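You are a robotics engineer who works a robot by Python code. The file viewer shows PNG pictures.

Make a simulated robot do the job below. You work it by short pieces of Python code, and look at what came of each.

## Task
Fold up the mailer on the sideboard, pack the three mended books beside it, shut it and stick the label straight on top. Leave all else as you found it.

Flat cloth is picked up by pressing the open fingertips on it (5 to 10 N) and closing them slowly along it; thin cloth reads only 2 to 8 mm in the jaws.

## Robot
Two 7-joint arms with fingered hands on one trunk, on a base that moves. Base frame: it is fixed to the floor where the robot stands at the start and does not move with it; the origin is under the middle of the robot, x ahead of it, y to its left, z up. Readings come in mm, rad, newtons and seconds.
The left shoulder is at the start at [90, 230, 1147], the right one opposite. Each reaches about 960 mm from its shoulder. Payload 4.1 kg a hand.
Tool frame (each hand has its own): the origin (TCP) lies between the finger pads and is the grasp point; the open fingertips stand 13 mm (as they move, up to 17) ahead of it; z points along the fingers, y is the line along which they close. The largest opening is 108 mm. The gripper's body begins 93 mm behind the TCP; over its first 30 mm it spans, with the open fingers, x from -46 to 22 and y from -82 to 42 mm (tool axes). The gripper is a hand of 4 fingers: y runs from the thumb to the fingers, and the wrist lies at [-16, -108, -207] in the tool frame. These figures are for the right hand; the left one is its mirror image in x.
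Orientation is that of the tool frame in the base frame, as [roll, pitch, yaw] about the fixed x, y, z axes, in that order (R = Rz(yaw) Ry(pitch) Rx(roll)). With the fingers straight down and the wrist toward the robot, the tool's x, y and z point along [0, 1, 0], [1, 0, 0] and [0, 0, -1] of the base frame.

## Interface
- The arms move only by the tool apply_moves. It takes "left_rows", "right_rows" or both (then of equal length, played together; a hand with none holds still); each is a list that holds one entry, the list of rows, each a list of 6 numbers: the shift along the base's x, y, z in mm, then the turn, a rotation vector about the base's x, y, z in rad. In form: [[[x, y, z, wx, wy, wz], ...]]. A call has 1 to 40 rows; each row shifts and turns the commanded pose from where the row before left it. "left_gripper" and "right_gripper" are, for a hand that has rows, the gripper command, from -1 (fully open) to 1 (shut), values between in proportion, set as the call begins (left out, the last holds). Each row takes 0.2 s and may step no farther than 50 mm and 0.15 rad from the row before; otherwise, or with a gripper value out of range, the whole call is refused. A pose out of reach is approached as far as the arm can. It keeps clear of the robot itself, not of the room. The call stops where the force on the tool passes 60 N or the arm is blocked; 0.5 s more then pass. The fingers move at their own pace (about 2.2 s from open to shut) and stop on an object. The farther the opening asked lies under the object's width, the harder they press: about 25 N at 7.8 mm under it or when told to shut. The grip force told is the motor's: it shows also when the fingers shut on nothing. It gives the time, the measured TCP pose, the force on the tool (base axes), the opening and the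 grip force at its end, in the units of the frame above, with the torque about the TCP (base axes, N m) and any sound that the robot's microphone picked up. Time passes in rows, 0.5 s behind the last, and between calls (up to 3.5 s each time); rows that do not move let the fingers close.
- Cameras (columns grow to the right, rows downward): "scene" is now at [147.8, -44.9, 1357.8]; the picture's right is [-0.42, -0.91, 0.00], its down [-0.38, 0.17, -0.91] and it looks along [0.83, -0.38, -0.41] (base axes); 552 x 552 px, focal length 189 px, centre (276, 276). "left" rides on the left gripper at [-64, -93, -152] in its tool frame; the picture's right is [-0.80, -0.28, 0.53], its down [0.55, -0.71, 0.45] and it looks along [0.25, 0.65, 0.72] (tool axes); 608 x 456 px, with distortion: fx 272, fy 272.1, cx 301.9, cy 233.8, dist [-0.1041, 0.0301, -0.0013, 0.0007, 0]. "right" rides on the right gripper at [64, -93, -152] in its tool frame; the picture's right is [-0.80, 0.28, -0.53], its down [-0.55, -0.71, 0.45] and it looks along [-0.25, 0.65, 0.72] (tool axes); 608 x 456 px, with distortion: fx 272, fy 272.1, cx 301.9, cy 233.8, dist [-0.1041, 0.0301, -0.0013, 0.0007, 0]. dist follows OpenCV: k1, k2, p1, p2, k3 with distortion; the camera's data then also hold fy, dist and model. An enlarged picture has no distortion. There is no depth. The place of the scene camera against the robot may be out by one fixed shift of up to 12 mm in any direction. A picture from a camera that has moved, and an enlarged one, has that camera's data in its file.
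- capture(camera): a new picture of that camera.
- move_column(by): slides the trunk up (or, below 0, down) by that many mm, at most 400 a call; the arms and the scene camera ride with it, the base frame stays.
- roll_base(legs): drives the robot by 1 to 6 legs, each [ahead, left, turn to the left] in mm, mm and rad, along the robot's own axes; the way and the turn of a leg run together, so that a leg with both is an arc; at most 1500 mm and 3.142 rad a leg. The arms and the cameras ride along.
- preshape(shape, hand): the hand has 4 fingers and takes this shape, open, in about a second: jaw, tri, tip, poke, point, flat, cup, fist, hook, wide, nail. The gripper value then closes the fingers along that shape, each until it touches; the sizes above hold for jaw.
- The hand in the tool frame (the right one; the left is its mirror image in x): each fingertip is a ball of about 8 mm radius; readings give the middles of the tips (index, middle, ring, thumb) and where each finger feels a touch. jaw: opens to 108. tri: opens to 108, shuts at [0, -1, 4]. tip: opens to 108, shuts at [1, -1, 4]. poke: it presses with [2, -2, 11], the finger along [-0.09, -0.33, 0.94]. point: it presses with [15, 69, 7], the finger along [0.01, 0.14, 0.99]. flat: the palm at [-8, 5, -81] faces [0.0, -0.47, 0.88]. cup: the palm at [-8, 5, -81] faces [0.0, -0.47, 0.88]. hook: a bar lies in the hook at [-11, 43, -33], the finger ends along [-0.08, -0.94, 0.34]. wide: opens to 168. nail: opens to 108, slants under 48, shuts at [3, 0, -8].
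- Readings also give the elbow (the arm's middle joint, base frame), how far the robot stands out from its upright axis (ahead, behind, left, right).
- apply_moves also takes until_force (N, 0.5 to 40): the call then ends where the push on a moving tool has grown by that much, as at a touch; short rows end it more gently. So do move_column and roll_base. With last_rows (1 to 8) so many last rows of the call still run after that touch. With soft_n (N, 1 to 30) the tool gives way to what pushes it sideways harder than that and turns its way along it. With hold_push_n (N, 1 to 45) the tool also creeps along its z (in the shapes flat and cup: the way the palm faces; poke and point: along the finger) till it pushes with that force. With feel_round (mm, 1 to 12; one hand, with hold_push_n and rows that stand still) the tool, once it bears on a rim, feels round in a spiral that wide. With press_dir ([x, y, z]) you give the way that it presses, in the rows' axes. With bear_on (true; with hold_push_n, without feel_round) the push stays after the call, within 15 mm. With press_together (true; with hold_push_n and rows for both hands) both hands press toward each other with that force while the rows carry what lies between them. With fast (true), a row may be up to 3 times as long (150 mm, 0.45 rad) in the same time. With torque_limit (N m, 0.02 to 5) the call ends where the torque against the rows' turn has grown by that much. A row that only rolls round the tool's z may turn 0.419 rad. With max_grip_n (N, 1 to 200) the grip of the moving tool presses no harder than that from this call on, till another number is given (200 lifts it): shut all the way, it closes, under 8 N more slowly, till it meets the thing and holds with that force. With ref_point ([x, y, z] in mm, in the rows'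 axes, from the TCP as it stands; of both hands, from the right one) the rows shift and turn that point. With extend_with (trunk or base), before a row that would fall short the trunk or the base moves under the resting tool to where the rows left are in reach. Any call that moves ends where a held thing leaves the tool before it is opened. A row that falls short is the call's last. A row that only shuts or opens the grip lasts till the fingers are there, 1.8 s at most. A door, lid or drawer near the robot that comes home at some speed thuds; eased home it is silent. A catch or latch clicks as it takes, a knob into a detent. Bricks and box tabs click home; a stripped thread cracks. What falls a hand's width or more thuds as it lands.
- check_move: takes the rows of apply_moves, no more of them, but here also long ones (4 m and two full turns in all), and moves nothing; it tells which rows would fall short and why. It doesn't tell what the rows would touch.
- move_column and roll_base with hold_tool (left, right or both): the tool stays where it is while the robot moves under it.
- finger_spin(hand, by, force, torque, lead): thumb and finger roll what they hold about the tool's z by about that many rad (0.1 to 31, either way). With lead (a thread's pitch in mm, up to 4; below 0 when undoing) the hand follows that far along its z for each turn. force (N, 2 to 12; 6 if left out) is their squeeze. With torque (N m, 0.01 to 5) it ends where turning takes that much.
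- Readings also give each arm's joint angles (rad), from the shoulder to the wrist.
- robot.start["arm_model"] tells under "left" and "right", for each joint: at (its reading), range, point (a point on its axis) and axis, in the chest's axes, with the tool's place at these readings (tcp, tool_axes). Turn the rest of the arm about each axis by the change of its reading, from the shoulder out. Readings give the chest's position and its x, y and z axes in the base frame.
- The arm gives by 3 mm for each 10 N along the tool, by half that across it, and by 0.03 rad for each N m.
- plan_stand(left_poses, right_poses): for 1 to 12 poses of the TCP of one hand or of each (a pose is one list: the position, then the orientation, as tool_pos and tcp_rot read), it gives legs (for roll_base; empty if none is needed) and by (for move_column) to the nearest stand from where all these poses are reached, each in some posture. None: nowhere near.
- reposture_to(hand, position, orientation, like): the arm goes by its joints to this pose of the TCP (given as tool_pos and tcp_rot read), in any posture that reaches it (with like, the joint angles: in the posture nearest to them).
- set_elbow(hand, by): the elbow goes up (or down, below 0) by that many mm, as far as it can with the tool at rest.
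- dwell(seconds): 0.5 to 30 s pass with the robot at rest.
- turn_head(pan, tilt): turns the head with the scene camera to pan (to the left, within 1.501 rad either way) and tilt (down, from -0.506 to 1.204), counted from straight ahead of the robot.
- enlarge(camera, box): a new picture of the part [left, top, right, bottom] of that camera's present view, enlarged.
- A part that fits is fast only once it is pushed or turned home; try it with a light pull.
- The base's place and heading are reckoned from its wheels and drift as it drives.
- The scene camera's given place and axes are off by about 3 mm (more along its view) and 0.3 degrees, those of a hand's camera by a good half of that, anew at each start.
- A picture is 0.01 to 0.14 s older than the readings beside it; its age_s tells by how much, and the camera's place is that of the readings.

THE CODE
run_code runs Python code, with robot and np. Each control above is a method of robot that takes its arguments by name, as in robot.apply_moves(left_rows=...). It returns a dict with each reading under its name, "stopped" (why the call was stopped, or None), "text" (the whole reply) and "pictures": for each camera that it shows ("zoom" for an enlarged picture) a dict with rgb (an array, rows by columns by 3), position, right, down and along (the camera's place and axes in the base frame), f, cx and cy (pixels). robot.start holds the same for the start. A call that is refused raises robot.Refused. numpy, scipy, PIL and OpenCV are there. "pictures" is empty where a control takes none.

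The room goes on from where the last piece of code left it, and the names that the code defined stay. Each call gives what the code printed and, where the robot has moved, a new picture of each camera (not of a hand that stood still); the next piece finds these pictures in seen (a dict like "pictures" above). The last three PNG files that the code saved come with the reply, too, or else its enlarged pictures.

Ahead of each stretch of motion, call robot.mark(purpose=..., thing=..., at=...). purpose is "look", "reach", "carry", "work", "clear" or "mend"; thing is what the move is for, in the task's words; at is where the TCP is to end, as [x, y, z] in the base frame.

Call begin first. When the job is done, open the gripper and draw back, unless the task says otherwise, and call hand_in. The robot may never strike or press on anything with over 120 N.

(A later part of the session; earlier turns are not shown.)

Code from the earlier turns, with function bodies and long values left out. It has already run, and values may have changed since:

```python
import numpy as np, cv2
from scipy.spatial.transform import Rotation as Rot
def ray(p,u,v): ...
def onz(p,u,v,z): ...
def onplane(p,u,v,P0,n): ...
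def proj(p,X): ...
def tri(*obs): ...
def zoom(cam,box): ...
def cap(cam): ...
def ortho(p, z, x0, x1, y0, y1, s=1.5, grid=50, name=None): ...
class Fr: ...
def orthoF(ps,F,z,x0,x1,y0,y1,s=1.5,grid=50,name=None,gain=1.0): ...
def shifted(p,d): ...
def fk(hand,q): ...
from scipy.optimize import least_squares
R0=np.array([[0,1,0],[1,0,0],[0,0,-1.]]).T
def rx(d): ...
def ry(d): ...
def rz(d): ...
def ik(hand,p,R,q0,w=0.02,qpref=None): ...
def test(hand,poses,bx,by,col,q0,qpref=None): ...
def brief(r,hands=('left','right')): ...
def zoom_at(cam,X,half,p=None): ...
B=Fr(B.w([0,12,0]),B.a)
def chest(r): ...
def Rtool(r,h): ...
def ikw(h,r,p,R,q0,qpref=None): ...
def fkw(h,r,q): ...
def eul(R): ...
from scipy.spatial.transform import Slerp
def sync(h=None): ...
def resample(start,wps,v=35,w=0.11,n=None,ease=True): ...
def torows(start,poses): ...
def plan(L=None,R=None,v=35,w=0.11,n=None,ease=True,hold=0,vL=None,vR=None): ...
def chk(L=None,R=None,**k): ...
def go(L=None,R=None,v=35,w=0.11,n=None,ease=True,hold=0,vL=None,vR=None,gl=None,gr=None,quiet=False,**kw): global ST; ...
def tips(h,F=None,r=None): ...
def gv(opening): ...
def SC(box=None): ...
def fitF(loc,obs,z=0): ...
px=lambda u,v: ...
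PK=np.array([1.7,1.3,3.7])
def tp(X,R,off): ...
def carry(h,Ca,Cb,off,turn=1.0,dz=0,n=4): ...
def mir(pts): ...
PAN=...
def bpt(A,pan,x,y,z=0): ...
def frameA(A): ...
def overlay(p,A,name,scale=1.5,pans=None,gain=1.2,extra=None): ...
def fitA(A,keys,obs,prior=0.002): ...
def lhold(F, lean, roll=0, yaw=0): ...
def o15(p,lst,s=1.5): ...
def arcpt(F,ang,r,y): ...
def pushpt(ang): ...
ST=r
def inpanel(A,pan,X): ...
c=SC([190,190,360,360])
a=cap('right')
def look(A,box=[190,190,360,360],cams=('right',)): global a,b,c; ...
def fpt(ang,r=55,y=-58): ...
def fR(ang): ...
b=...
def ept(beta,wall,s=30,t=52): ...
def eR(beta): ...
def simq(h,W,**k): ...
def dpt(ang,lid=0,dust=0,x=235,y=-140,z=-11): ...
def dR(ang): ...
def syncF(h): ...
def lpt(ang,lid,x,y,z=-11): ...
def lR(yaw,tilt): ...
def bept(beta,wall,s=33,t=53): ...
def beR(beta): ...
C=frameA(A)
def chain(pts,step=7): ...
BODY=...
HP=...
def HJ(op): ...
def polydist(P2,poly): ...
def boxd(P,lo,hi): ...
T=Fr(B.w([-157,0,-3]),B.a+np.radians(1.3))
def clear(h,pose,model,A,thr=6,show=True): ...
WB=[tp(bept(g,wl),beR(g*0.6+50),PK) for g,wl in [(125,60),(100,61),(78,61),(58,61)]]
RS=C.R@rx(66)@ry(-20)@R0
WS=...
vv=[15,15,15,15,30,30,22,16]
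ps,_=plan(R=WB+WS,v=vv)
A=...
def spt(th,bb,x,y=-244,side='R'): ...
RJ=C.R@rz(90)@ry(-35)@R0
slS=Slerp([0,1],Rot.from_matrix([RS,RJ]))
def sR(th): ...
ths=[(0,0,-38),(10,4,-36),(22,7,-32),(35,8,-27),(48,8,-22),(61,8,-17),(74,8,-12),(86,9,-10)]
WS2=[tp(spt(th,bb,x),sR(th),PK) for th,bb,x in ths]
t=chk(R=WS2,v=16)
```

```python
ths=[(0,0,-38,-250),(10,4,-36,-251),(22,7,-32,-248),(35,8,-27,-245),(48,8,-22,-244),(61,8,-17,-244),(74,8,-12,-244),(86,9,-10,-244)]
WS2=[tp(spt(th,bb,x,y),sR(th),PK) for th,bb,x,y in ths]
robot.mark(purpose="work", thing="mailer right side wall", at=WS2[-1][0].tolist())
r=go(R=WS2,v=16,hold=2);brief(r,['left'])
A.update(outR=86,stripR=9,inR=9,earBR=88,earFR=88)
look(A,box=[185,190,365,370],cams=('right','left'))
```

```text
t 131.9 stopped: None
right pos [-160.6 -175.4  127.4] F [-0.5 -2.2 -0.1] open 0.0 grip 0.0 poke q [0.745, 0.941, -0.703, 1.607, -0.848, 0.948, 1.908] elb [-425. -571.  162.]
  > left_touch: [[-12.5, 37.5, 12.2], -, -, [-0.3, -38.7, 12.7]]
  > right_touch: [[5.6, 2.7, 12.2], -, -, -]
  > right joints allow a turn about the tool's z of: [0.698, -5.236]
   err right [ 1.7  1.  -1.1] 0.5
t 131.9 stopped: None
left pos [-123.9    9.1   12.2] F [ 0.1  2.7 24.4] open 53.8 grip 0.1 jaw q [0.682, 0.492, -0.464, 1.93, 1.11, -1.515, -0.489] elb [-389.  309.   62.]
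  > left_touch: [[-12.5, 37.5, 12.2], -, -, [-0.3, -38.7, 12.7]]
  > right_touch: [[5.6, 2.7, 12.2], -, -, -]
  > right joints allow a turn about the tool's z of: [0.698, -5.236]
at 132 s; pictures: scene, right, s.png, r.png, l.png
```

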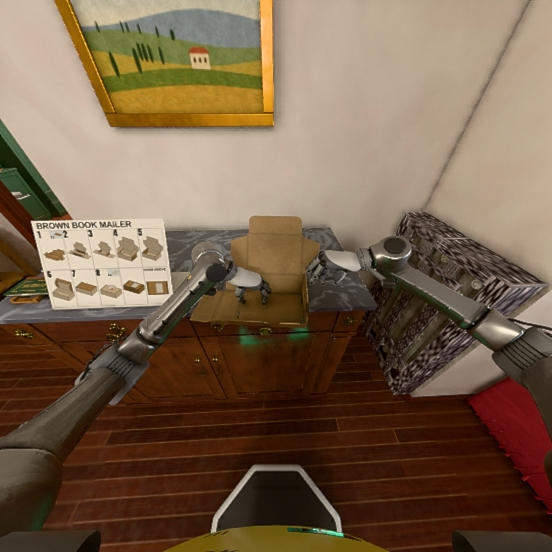

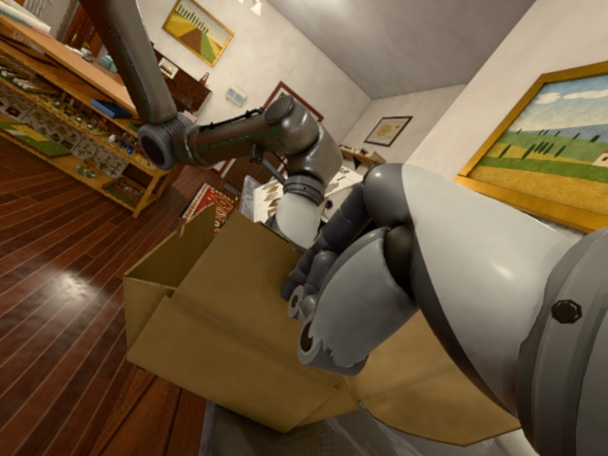

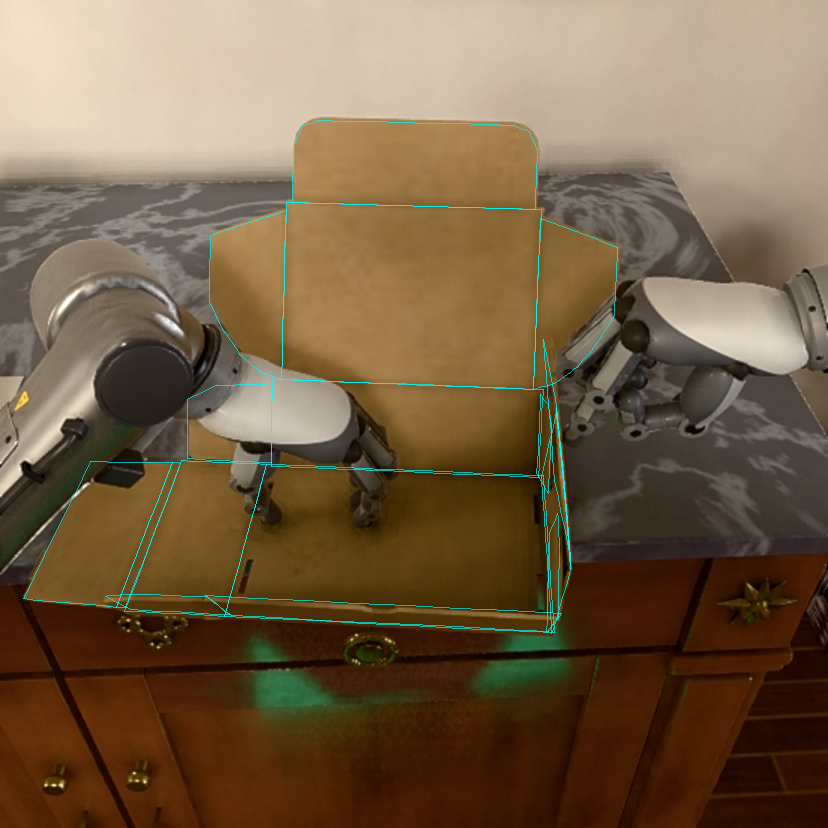

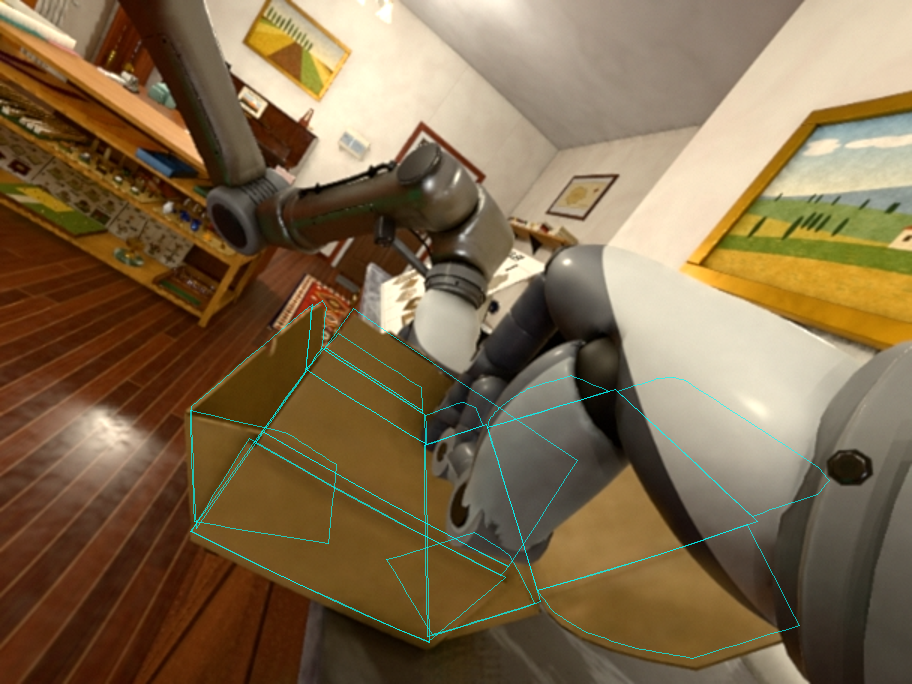

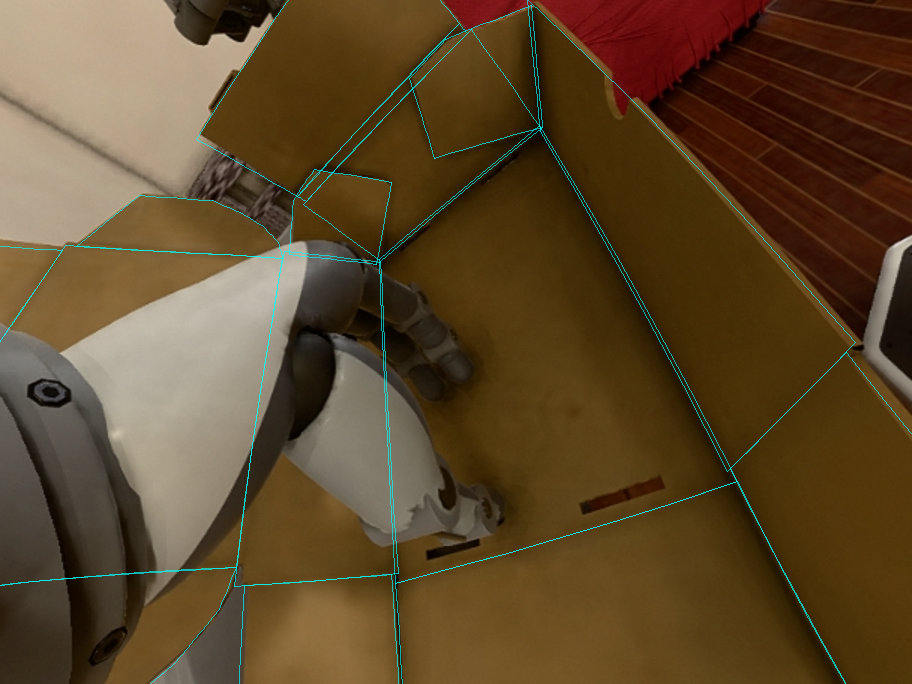

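```python
z1=zoom('left',[170,0,380,190]);z2=zoom('right',[110,230,330,400])
overlay(z1,A,'l.png',gain=2.0,pans=[]);overlay(z2,A,'r.png',gain=1.6,pans=[])
for n,th in (('back',56),('back',68),('front',64),('front',74),('front',85)):
    e='earBR' if n=='back' else 'earFR';sg=1 if n=='back' else -1
    print(n,th,[C.l(bpt({**A,n:th,e:90},e,sg*x,y)).round() for x,y in ((144,-160),(131,-185))])
```

```text
back 56 [array([  76., -112.,   80.]), array([  48., -111.,   84.])]
back 68 [array([  59., -111.,   78.]), array([  30., -112.,   76.])]
front 64 [array([ -64., -112.,   79.]), array([ -36., -112.,   79.])]
front 74 [array([ -50., -112.,   76.]), array([ -23., -112.,   70.])]
front 85 [array([ -36., -111.,   69.]), array([ -10., -111.,   59.])]
at 132 s; pictures: l.png, r.png
```

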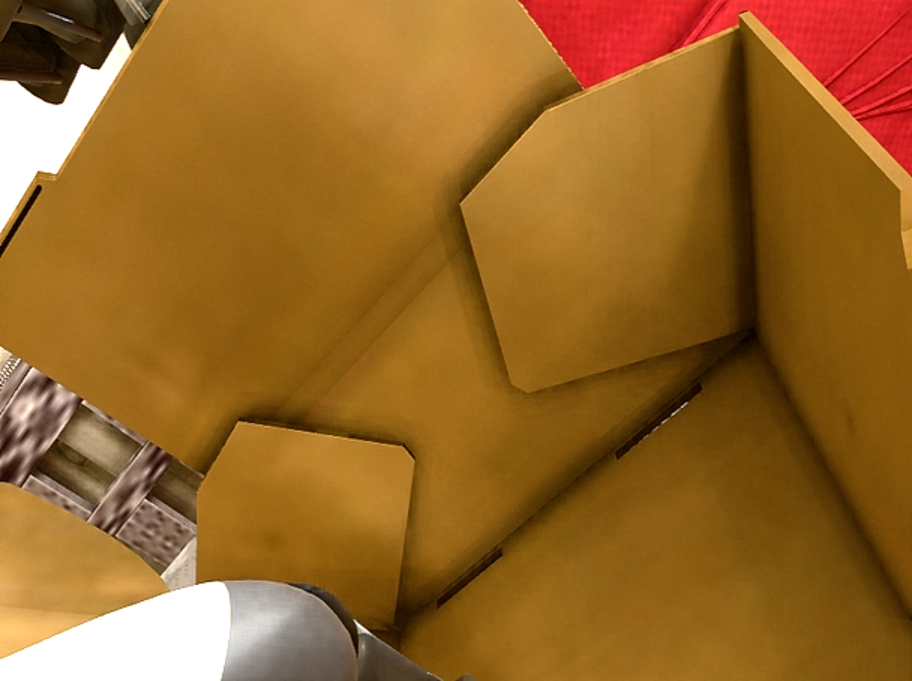

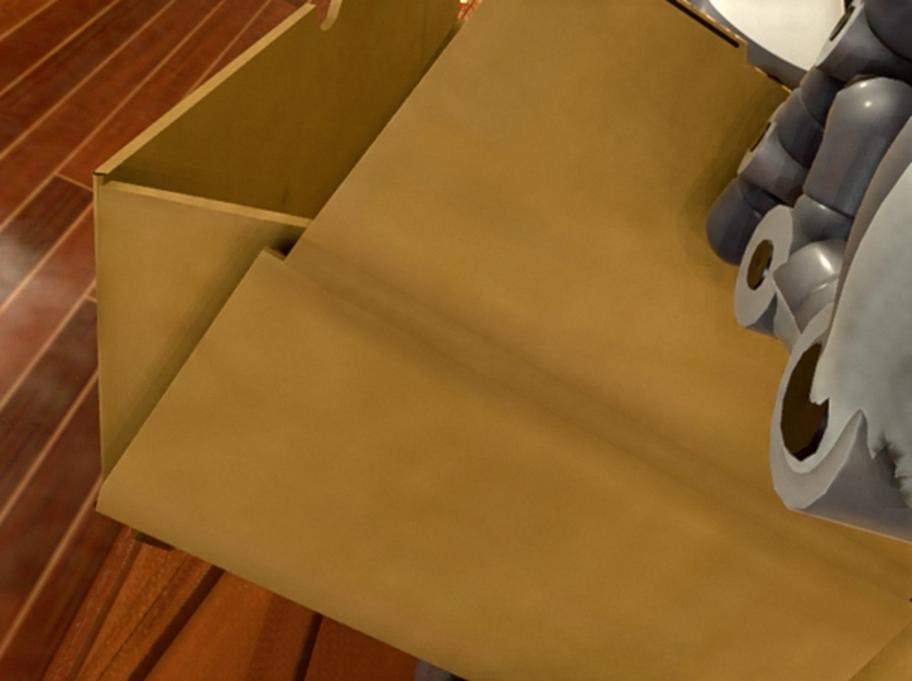

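```python
def JT(op): # index and thumb tip centres, right jaw
    return np.array([9,op/2+7.5,4.]),np.array([1-op*0.075,-op/2-7,3.])
def twopt(F,Tdir,rho,op=108):
    I,Th=JT(op);d=F-Tdir;d/=np.linalg.norm(d)
    def f(x): 
        R=rz(x[0])@ry(-x[1])@rx(rho)@R0;e=R@(I-Th);return e/np.linalg.norm(e)-d
    x=least_squares(f,[0,20]).x;R=C.R@rz(x[0])@ry(-x[1])@rx(rho)@R0
    return tp(C.w(F),R,I),x
def roll(phi,th=88): return {'outR':th,'stripR':(phi+90-th)*0.45,'inR':(phi+90-th)*0.55}
def ipt(phi,d,x,th=88): return C.l(bpt({**A,**roll(phi,th)},'inR',x,-197-d,-11))
def handpts(h,pose,model):
    S=np.vstack(list(model.values())).copy()
    if h=='left': S[:,0]*=-1
    return S[:,:3]@pose[1].T+pose[0],S[:,3]
def hh(poseR,mR,poseL,mL):
    X,r1=handpts('right',poseR,mR);Y,r2=handpts('left',poseL,mL)
    return (np.linalg.norm(X[:,None]-Y,axis=2)-r1[:,None]-r2).min().round()
PL=(np.array(ST['left_tool_pos']),Rtool(ST,'left'))
stages=[('S1',15,44,-20,(-121,-128,56),52,64),('S2',42,48,-17,(-120,-98,56),36,64),('S3',48,50,13,(-90,-95,54),30,88),('S4',72,52,20,(-90,-95,52),8,88),('S5',100,52,24,(-90,-97,50),-14,88)]
SP={}
for n,phi,d,x,Tt,rho,fr in stages:
    F=ipt(phi,d,x);pose,ang=twopt(F,np.array(Tt,float),rho);SP[n]=pose
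    print(n,F.round(),ang.round(),'thumb',C.l(pose[0]+pose[1]@JT(108)[1]).round(),'hands',hh(pose,HJ(108),PL,HJ(54)))
    clear('right',pose,HJ(108),{**A,**roll(phi),'front':fr},thr=4)
clear('right',SP['S1'],HP,{**A,**roll(15)},thr=4);print(C.l(SP['S1'][0]+SP['S1'][1]@PK))
simq('right',[SP[k] for k in SP],v=20)
```

```text
S1 [ -20. -117.  123.] [ 0. 28.] thumb [-122. -128.   55.] hands 132.0
[ -72. -126.   90.] [('index', 'inR', 0)]
S2 [-17. -92. 120.] [-4. 28.] thumb [-122.  -98.   55.] hands 108.0
[-71. -98.  89.] [('index', 'inR', 0)]
S3 [ 13. -86. 119.] [-3. 29.] thumb [-91. -95.  53.] hands 101.0
[-41. -93.  88.] [('index', 'inR', 0), ('thumb', 'front', 2)]
S4 [ 20. -69. 103.] [ 5. 24.] thumb [-90. -95.  52.] hands 81.0
[-36. -84.  80.] [('index', 'inR', 0), ('middle', 'inR', 4), ('thumb', 'front', 1)]
S5 [ 24. -62.  77.] [10. 15.] thumb [-91. -97.  50.] hands 65.0
[-35. -80.  67.] [('index', 'inR', 0), ('middle', 'inR', 1), ('thumb', 'front', 3)]
[ -72. -126.   90.] [('tip', 'stripR', 4), ('tip', 'inR', -4)]
[ -70.5 -121.8   90.2]
[0.72, 0.95, -0.7, 1.62, -0.84, 0.91, 1.94] 0.0 elb [-251. -541.  160.] wr [  -0. -333.  230.]
[0.51, 1.01, -0.67, 1.84, -0.86, 0.51, 2.19] 0.0 elb [-310. -573.  136.] wr [ -74. -342.  187.]
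[0.43, 1.12, -0.82, 2.06, -0.88, 0.01, 2.46] 0.0 elb [-345. -601.  152.] wr [-152. -330.  156.]
[0.48, 1.16, -1.1, 2.3, -0.66, -0.6, 2.44] 0.0 elb [-342. -605.  163.] wr [-223. -293.  145.]
[0.77, 0.97, -1.33, 2.42, -0.33, -1.25, 2.03] 0.0 elb [-250. -540.  160.] wr [-231. -206.  184.]
[1.03, 0.83, -1.42, 2.41, 0.03, -1.61, 1.77] 0.0 elb [-180. -475.  197.] wr [-212. -140.  224.]
[1.18, 0.68, -1.46, 2.33, 0.32, -1.89, 1.61] 0.0 elb [-139. -408.  221.] wr [-196.  -73.  236.]
[1.18, 0.68, -1.46, 2.33, 0.32, -1.89, 1.61] 0.0 elb [-139. -408.  221.] wr [-196.  -73.  236.]
at 132 s; pictures: none, as the robot has not moved
```

```python
RP1=C.R@ry(-16)@rx(52)@R0
P1=tp(C.w(ipt(10,27,-38,86)),RP1,PK)
print(C.l(P1[0]+RP1@PK),C.l(P1[0]+RP1@JT(108)[0]),C.l(P1[0]+RP1@JT(108)[1]))
ps,_=plan(R=[P1],v=10,w=0.14)
for w_ in ps['right'][1::2]: clear('right',w_,HP,{**A,**roll(10,86)},thr=3)
clear('right',P1,HJ(108),{**A,**roll(10,86)},thr=5);clear('right',P1,HJ(40),{**A,**roll(10,86)},thr=5)
t=chk(R=[P1],v=10,w=0.14)
if 'every row is in reach' in t:
    robot.mark(purpose="work", thing="mailer right side wall", at=P1[0].tolist())
    r=go(R=[P1],v=10,w=0.14)
    if not r['stopped']:
        r=robot.preshape(shape='jaw',hand='right');ST=r;brief(r);print(tips('right',C))
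    look({**A,**roll(12,86)},box=[185,190,365,370],cams=('right','left'))
```

```text
[ -38.  -126.5  106.6] [  18.3 -121.7  128.5] [ -96.1 -132.4   83.1]
[ -13. -124.  126.] [('tip', 'inR', -3), ('index', 'inR', 0)]
[ -18. -125.  122.] [('tip', 'inR', -3), ('index', 'inR', 2)]
[ -24. -126.  118.] [('tip', 'inR', -2)]
[ -30. -128.  114.] [('tip', 'inR', -2)]
[ -35. -129.  110.] [('tip', 'inR', -1)]
[ -40. -130.  107.] [('tip', 'inR', 0)]
[ -40. -130.  107.] [('index', 'inR', -1)]
[ -40. -130.  107.] [('index', 'inR', -2), ('thumb', 'inR', -1)]
12 rows; every row is in reach
right fingertips at the last pose, as now bent (base frame): [[585.0, -457.0, 1120.0], [587.0, -508.0, 1142.0], [590.0, -525.0, 1133.0], [582.0, -494.0, 1150.0]]
t 135.3 stopped: None
right pos [-193.2 -181.1  106.2] F [-0.4  0.1  1.6] open 0.0 grip 0.0 poke q [0.817, 1.293, -1.342, 2.278, -0.442, -0.543, 2.641] elb [-486. -640.  250.]
  > left_touch: [[-12.7, 35.7, 12.4], -, -, [0.2, -39.6, 12.7]]
  > right_touch: [[7.0, -4.6, 8.9], -, -, -]
  > right joints allow a turn about the tool's z of: [1.745, -6.283]
   err right [ 0.9  0.9 -0.9] 0.3
t 136.2 stopped: None
left pos [-124.1    8.6   11.9] F [-1.   4.1 23.8] open 55.1 grip 0.0 jaw q [0.684, 0.492, -0.464, 1.929, 1.114, -1.517, -0.489] elb [-387.  309.   60.]
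right pos [-193.2 -180.9  106.1] F [-0.2 -0.  -0.8] open 103.5 grip 0.1 jaw q [0.817, 1.293, -1.342, 2.278, -0.442, -0.543, 2.641] elb [-486. -640.  250.]
  > left_touch: [[-13.3, 36.3, 12.1], -, -, -]
  > right_touch: [[8.7, 55.7, 10.3], -, -, -]
[[  14.7 -121.6  123.5]
 [  19.3 -132.3  112.7]
 [  20.4 -144.5   98.7]
 [ -93.  -131.9   82.7]]
at 136 s; pictures: scene, right, s.png, r.png, l.png
```

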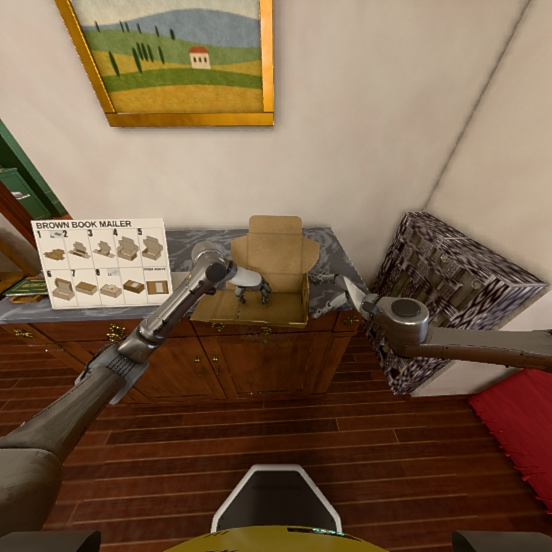

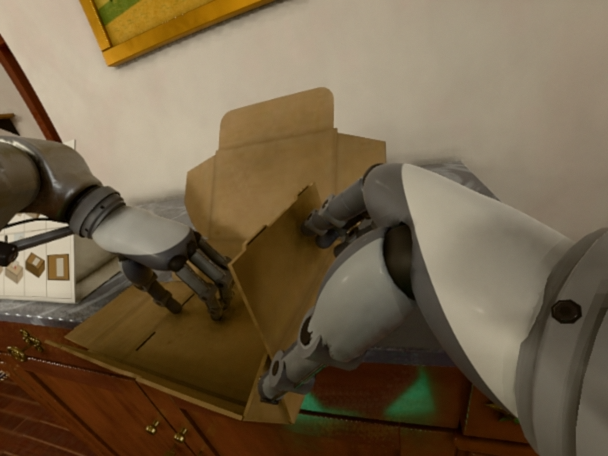

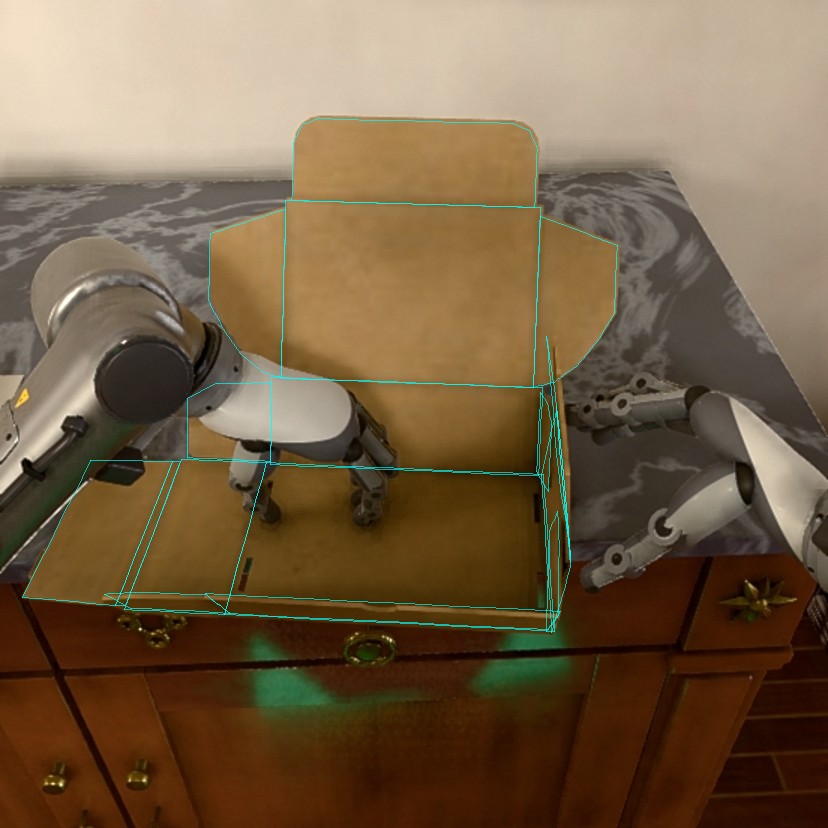

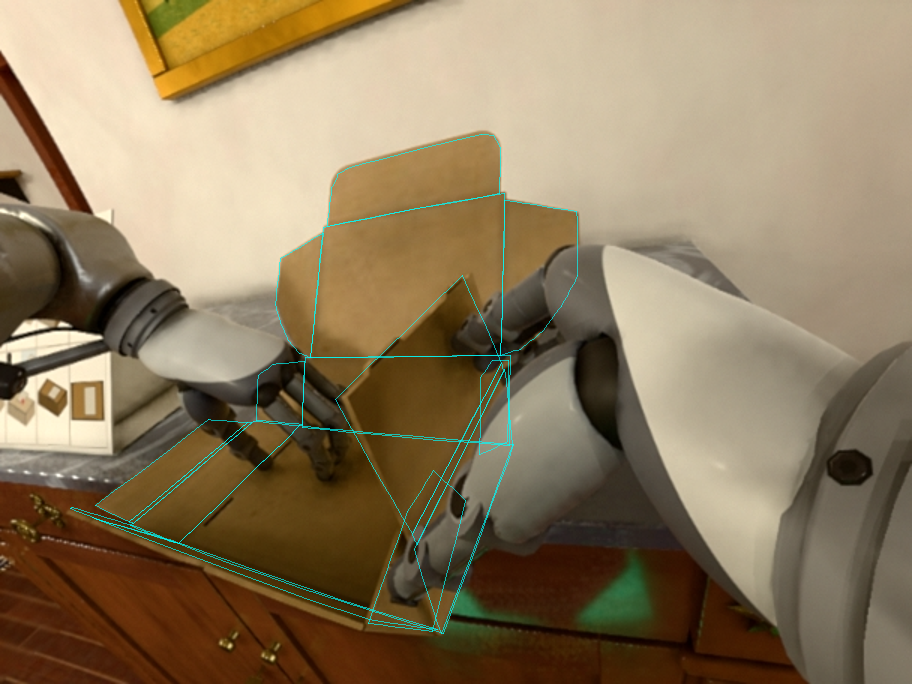

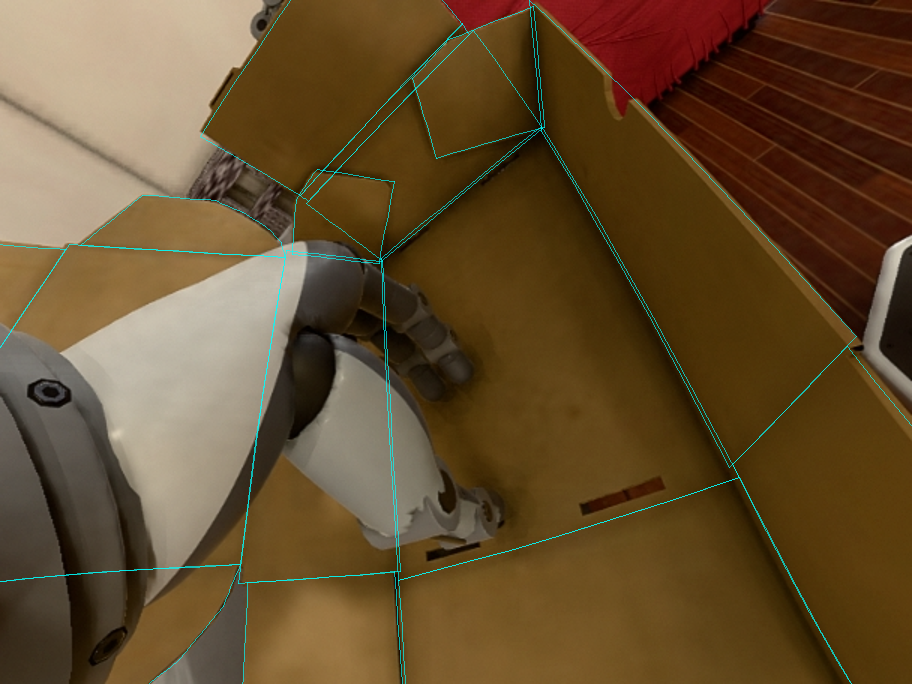

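```python
def stage(phi,d,x,Tt,rho,th=88,op=108): return twopt(ipt(phi,d,x,th),np.array(Tt,float),rho,op)[0]
W=[stage(15,46,-20,(-122,-132,58),52),stage(38,48,-19,(-122,-100,56),40),stage(45,50,9,(-95,-96,54),33)]
robot.mark(purpose="work", thing="mailer right side wall and front wall", at=W[-1][0].tolist())
r=go(R=W,v=[16,12,8],hold=2);brief(r,['left']);print(tips('right',C))
A.update(roll(45));A['front']=87
look(A,box=[215,215,345,345],cams=('right','left'))
```

```text
t 139.2 stopped: None
right pos [-197.6 -145.7   91.8] F [-6.6 -4.   1.6] open 106.3 grip 0.0 jaw q [0.852, 1.011, -1.422, 2.416, -0.353, -1.237, 2.129] elb [-423. -578.  185.]
  > left_touch: [[-13.1, 36.9, 11.3], -, -, [0.4, -39.8, 13.3]]
  > right_touch: [[12.3, 60.0, 7.7], -, -, [-7.0, -53.9, -6.4]]
  > right joints allow a turn about the tool's z of: [1.047, -5.934]
   err right [-1.1  0.5  2.8] 0.3
t 139.2 stopped: None
left pos [-124.1    8.9   12. ] F [ 1.1  3.4 22.4] open 54.7 grip 0.1 jaw q [0.682, 0.492, -0.463, 1.927, 1.114, -1.513, -0.49] elb [-387.  308.   60.]
  > left_touch: [[-13.1, 36.9, 11.3], -, -, [0.4, -39.8, 13.3]]
  > right_touch: [[12.3, 60.0, 7.7], -, -, [-7.0, -53.9, -6.4]]
  > right joints allow a turn about the tool's z of: [1.047, -5.934]
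[[   7.4  -88.4  123.7]
 [  11.  -102.9  114.3]
 [  14.1 -121.4  109.2]
 [ -97.5  -97.3   56.1]]
at 140 s; pictures: scene, right, s.png, r.png, l.png
```

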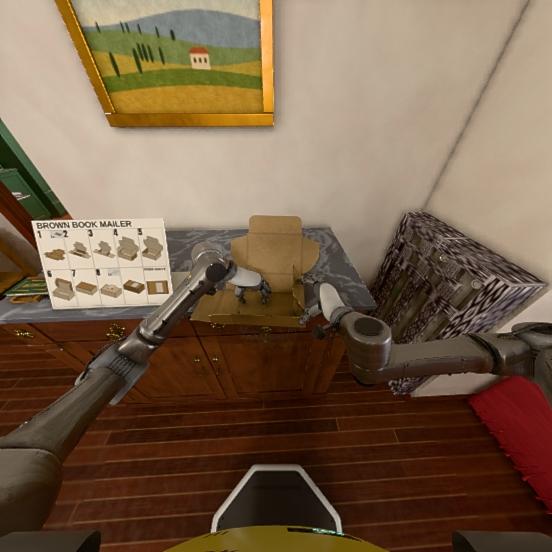

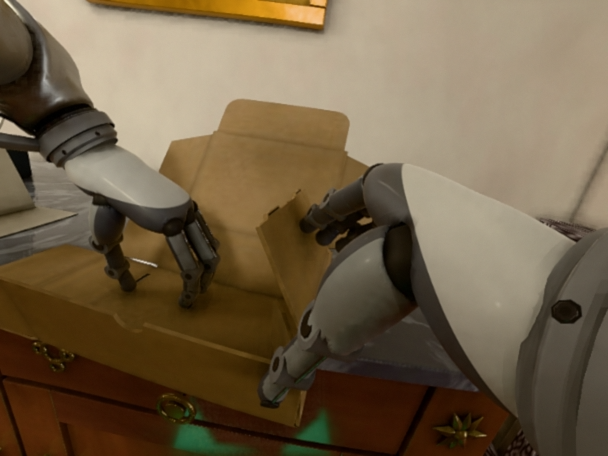

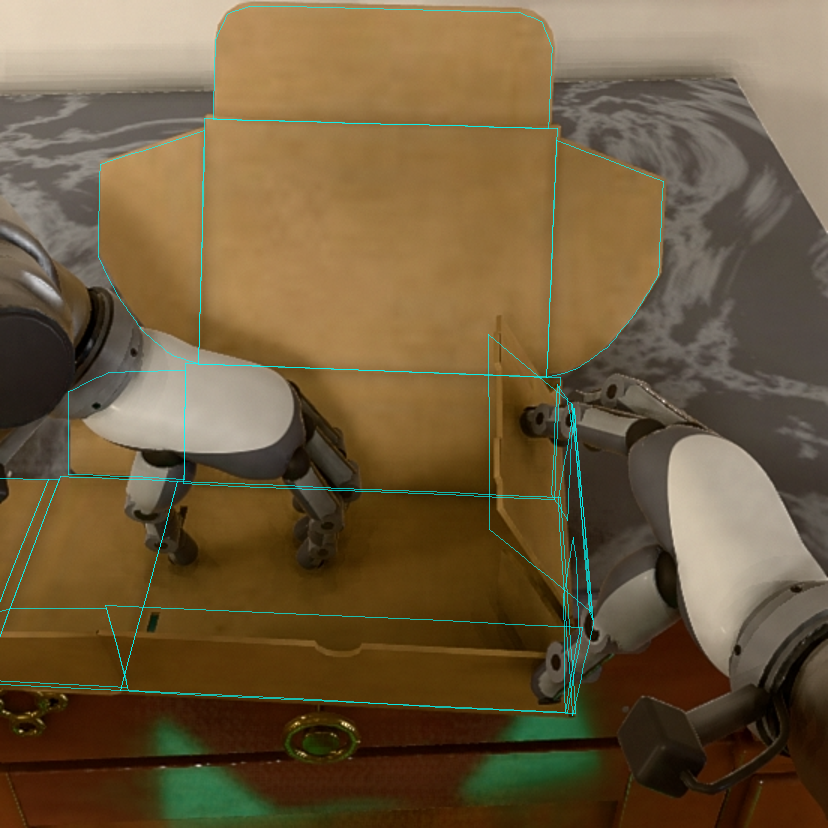

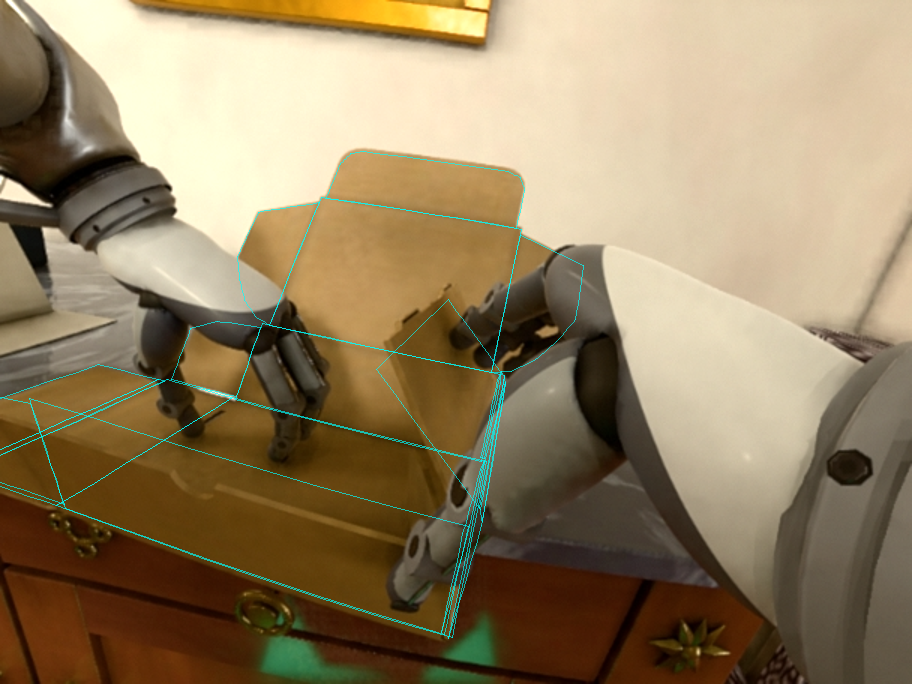

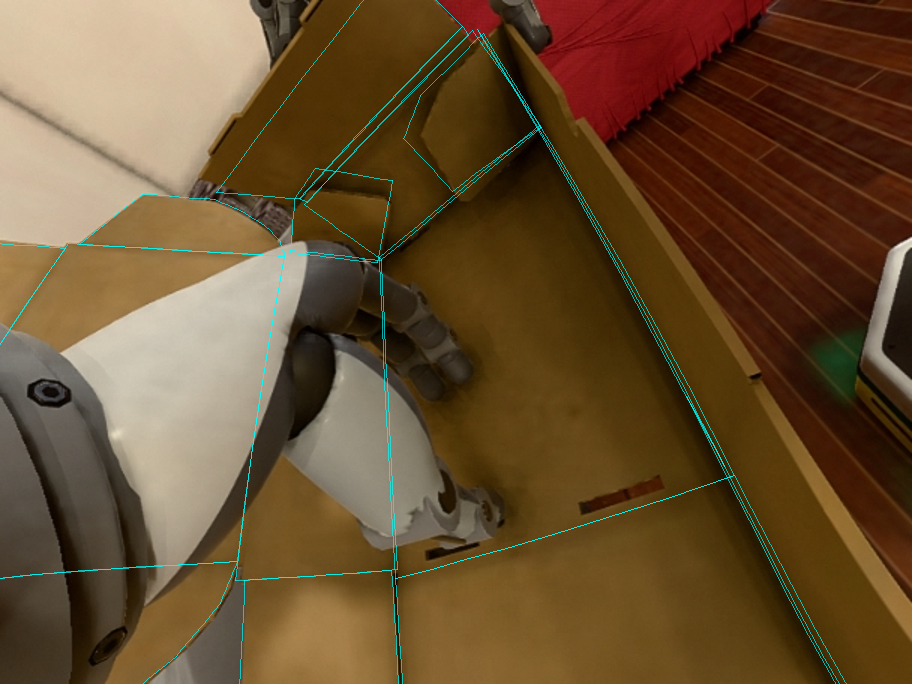

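```python
z1=zoom('left',[120,0,400,210]);z2=zoom('right',[220,270,380,440]);z3=SC([280,270,325,335])
overlay(z1,A,'l.png',gain=2.0,pans=[]);overlay(z2,A,'r.png',gain=1.8,pans=[]);overlay(z3,A,'s.png',gain=1.8,pans=[])
```

```text
at 140 s; pictures: l.png, r.png, s.png
```

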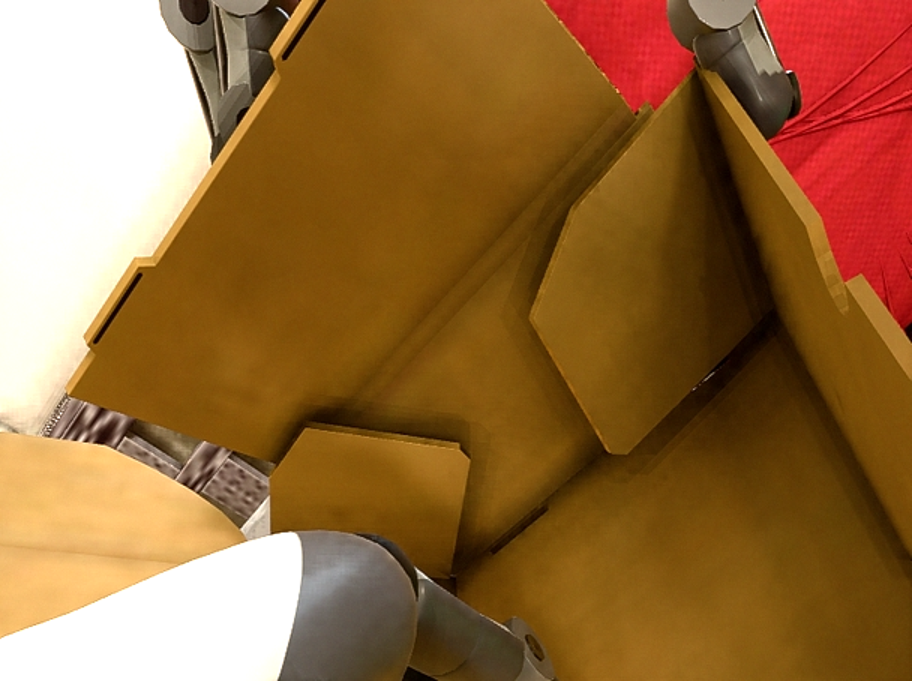

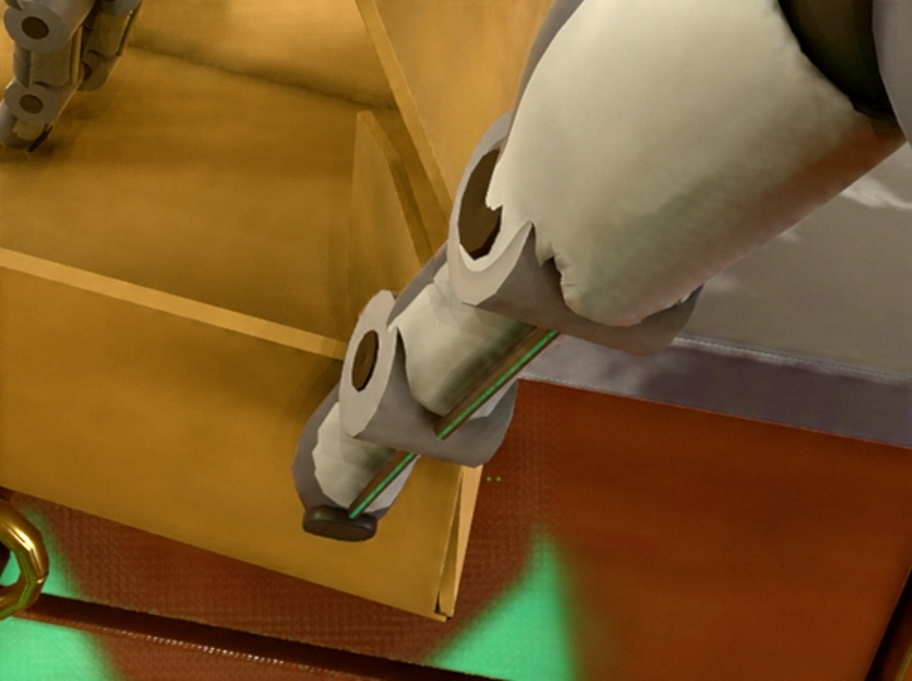

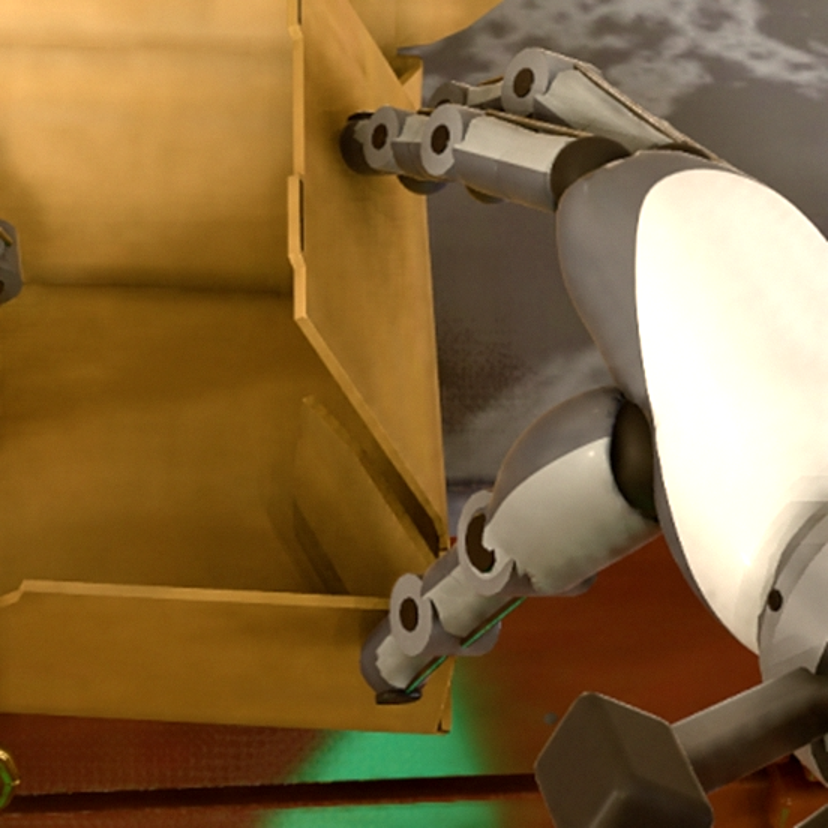

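```python
A=fitA(A,['outR','stripR','inR','earFR','earBR','front'],o15(z1,[(72,396,'inR',(71,-267)),(531,318,'earFR',(-131,-185)),(572,207,'earFR',(-144,-160)),(308,428,'earBR',(131,-185)),(650,104,'outR',(-77,-190)),(700,68,'front',(-150,-113))])+o15(z3,[(298,318,'inR',(-71,-267)),(307,398,'earFR',(-131,-185)),(24,583,'front',(-150,-11))]),prior=0.03)
W=[stage(25,48,6,(-98,-96,54),42,th=88),stage(8,48,6,(-97,-96,54),48,th=85),stage(8,48,11,(-92,-96,54),48,th=85)]
for w_ in W: clear('right',w_,HJ(108),{**A,**roll(8,85),'front':88,'earFR':88},thr=3)
robot.mark(purpose="mend", thing="mailer front wall", at=W[-1][0].tolist())
r=go(R=W,v=[12,12,4],hold=2);print(tips('right',C))
A.update(roll(8,85));A.update(front=87,earFR=88,earBR=88)
look(A,box=[215,215,345,345],cams=('right','left'))
```

```text
{'outR': 98.3, 'stripR': -9.3, 'inR': 31.5, 'earFR': 118.2, 'earBR': 105.5, 'front': 77.6} res [1.4 1.  1.5 0.8 1.2 5.4 1.4 0.9 1.2]
[ -46. -104.   92.] [('index', 'inR', -8), ('middle', 'inR', -6)]
[ -45. -114.   94.] [('index', 'inR', 0), ('thumb', 'front', 3)]
[ -40. -114.   94.] [('index', 'inR', 0), ('thumb', 'front', -2)]
t 141.5 stopped: None
right pos [-191.5 -164.5   93. ] F [-0.6 -0.   0.1] open 106.1 grip 0.0 jaw q [0.702, 0.939, -1.358, 2.372, -0.564, -1.368, 2.328] elb [-446. -572.  135.]
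  > left_touch: [[-12.2, 36.7, 12.9], -, -, [-0.2, -38.6, 12.8]]
  > right_touch: [[12.2, 52.3, 9.4], -, -, [-8.4, -54.3, 5.4]]
  > right joints allow a turn about the tool's z of: [1.047, -3.665]
   err right [ 2.1  1.4 -0.6] 0.3
[[   8.2 -122.   121.2]
 [  14.  -137.2  114.6]
 [  13.9 -154.4  105.6]
 [ -85.4  -96.6   57.1]]
at 141 s; pictures: scene, right, s.png, r.png, l.png
```

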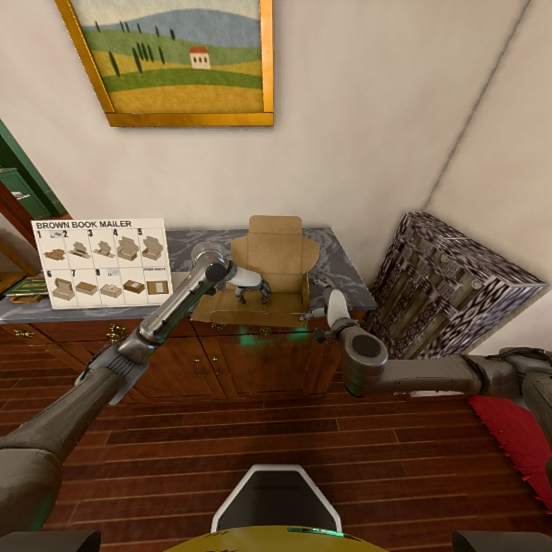

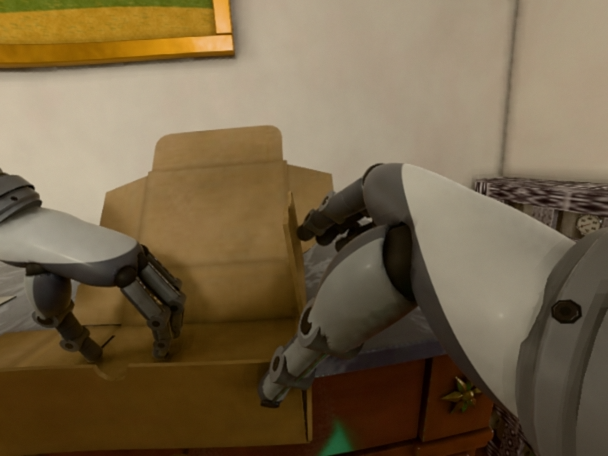

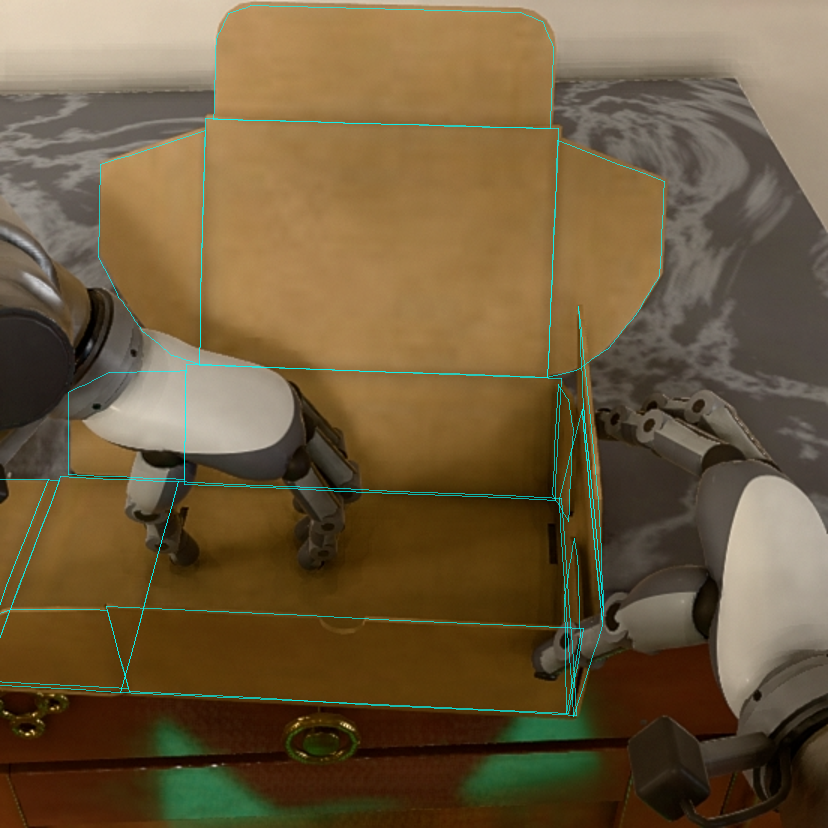

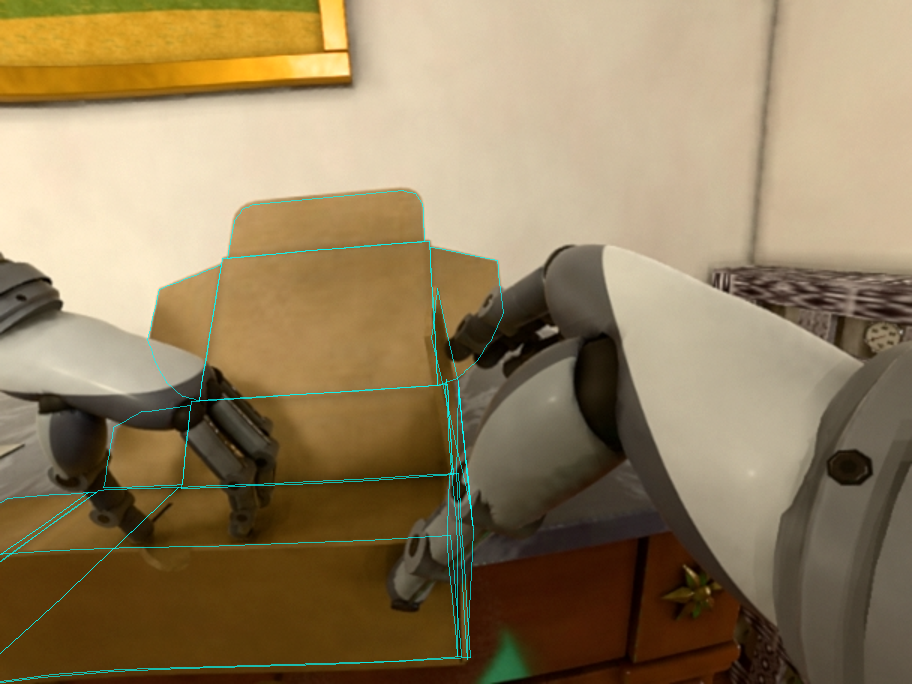

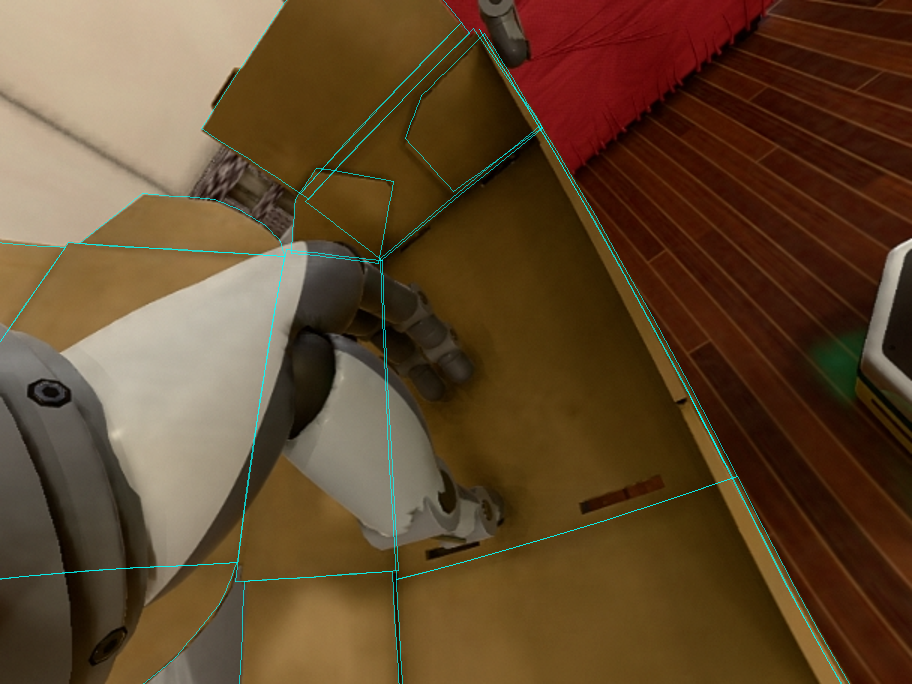

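```python
print(ST['right_fingertips'])
I0,T0=np.array(ST['right_fingertips'][0]),np.array(ST['right_fingertips'][3]);print(np.linalg.norm(I0-T0))
def stageT(phi,d,Tt,rho,th=89):
    Tt=np.array(Tt,float);F=ipt(phi,d,0,th);D=np.linalg.norm(I0-T0)
    F[0]=Tt[0]+np.sqrt(D*D-(F[1]-Tt[1])**2-(F[2]-Tt[2])**2);dd=(F-Tt)/D
    x=least_squares(lambda x:(rz(x[0])@ry(-x[1])@rx(rho)@R0)@(I0-T0)/D-dd,[0,20]).x
    return tp(C.w(Tt),C.R@rz(x[0])@ry(-x[1])@rx(rho)@R0,T0)
sync('right')
Tt=(-84.5,-96,56)
W=[stageT(12,49,Tt,46,87),stageT(30,51,Tt,38),stageT(50,53,Tt,26),stageT(70,54,Tt,12)]
for w_,ph in zip(W,(12,30,50,70)): clear('right',w_,HJ(106),{**A,**roll(ph,89),'front':90},thr=3)
t=chk(R=W,v=9,w=0.09)
if 'every row is in reach' in t:
    robot.mark(purpose="work", thing="mailer right side wall", at=W[-1][0].tolist())
    r=go(R=W,v=9,w=0.09,hold=2,until_force=14);brief(r,['left']);print(tips('right',C))
    A.update(roll(70,89));A.update(front=90,earBR=105)
    look(A,box=[215,215,345,345],cams=('right','left'))
```

```text
[[7.8, 54.3, 5.4], [-8.5, 60.9, 4.1], [-27.4, 62.1, -0.3], [-7.4, -60.9, 2.6]]
116.23218143010135
[ -41. -111.   96.] [('thumb', 'front', -4)]
[ -38. -100.   96.] [('thumb', 'front', -4)]
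[-35. -91.  92.] [('thumb', 'front', -3)]
[-32. -82.  85.] [('thumb', 'front', -3)]
9 rows; every row is in reach
right fingertips at the last pose, as now bent (base frame): [[624.0, -387.0, 1120.0], [637.0, -400.0, 1120.0], [644.0, -417.0, 1121.0], [533.0, -440.0, 1070.0]]
t 144.2 stopped: None
right pos [-187.5 -133.3   85.4] F [-1.2 -1.5  0.9] open 108.0 grip 0.1 jaw q [1.073, 0.927, -1.494, 2.435, -0.033, -1.449, 1.874] elb [-370. -541.  224.]
  > left_touch: [[-13.7, 37.1, 11.7], -, -, [-0.2, -38.9, 13.0]]
  > right_touch: [[10.3, 57.7, 9.7], -, -, -]
  > right joints allow a turn about the tool's z of: [0.698, -5.061]
   err right [-4.2  1.4  0.1] 0.6
t 144.2 stopped: None
left pos [-124.     8.8   11.9] F [ 0.7  2.4 23.5] open 54.6 grip 0.0 jaw q [0.684, 0.492, -0.463, 1.93, 1.114, -1.515, -0.487] elb [-390.  307.   60.]
  > left_touch: [[-13.7, 37.1, 11.7], -, -, [-0.2, -38.9, 13.0]]
  > right_touch: [[10.3, 57.7, 9.7], -, -, -]
  > right joints allow a turn about the tool's z of: [0.698, -5.061]
[[  17.4  -65.5  109. ]
 [  22.4  -81.8  106.5]
 [  24.8 -100.4  107.3]
 [ -90.1  -96.5   56.4]]
at 144 s; pictures: scene, right, s.png, r.png, l.png
```

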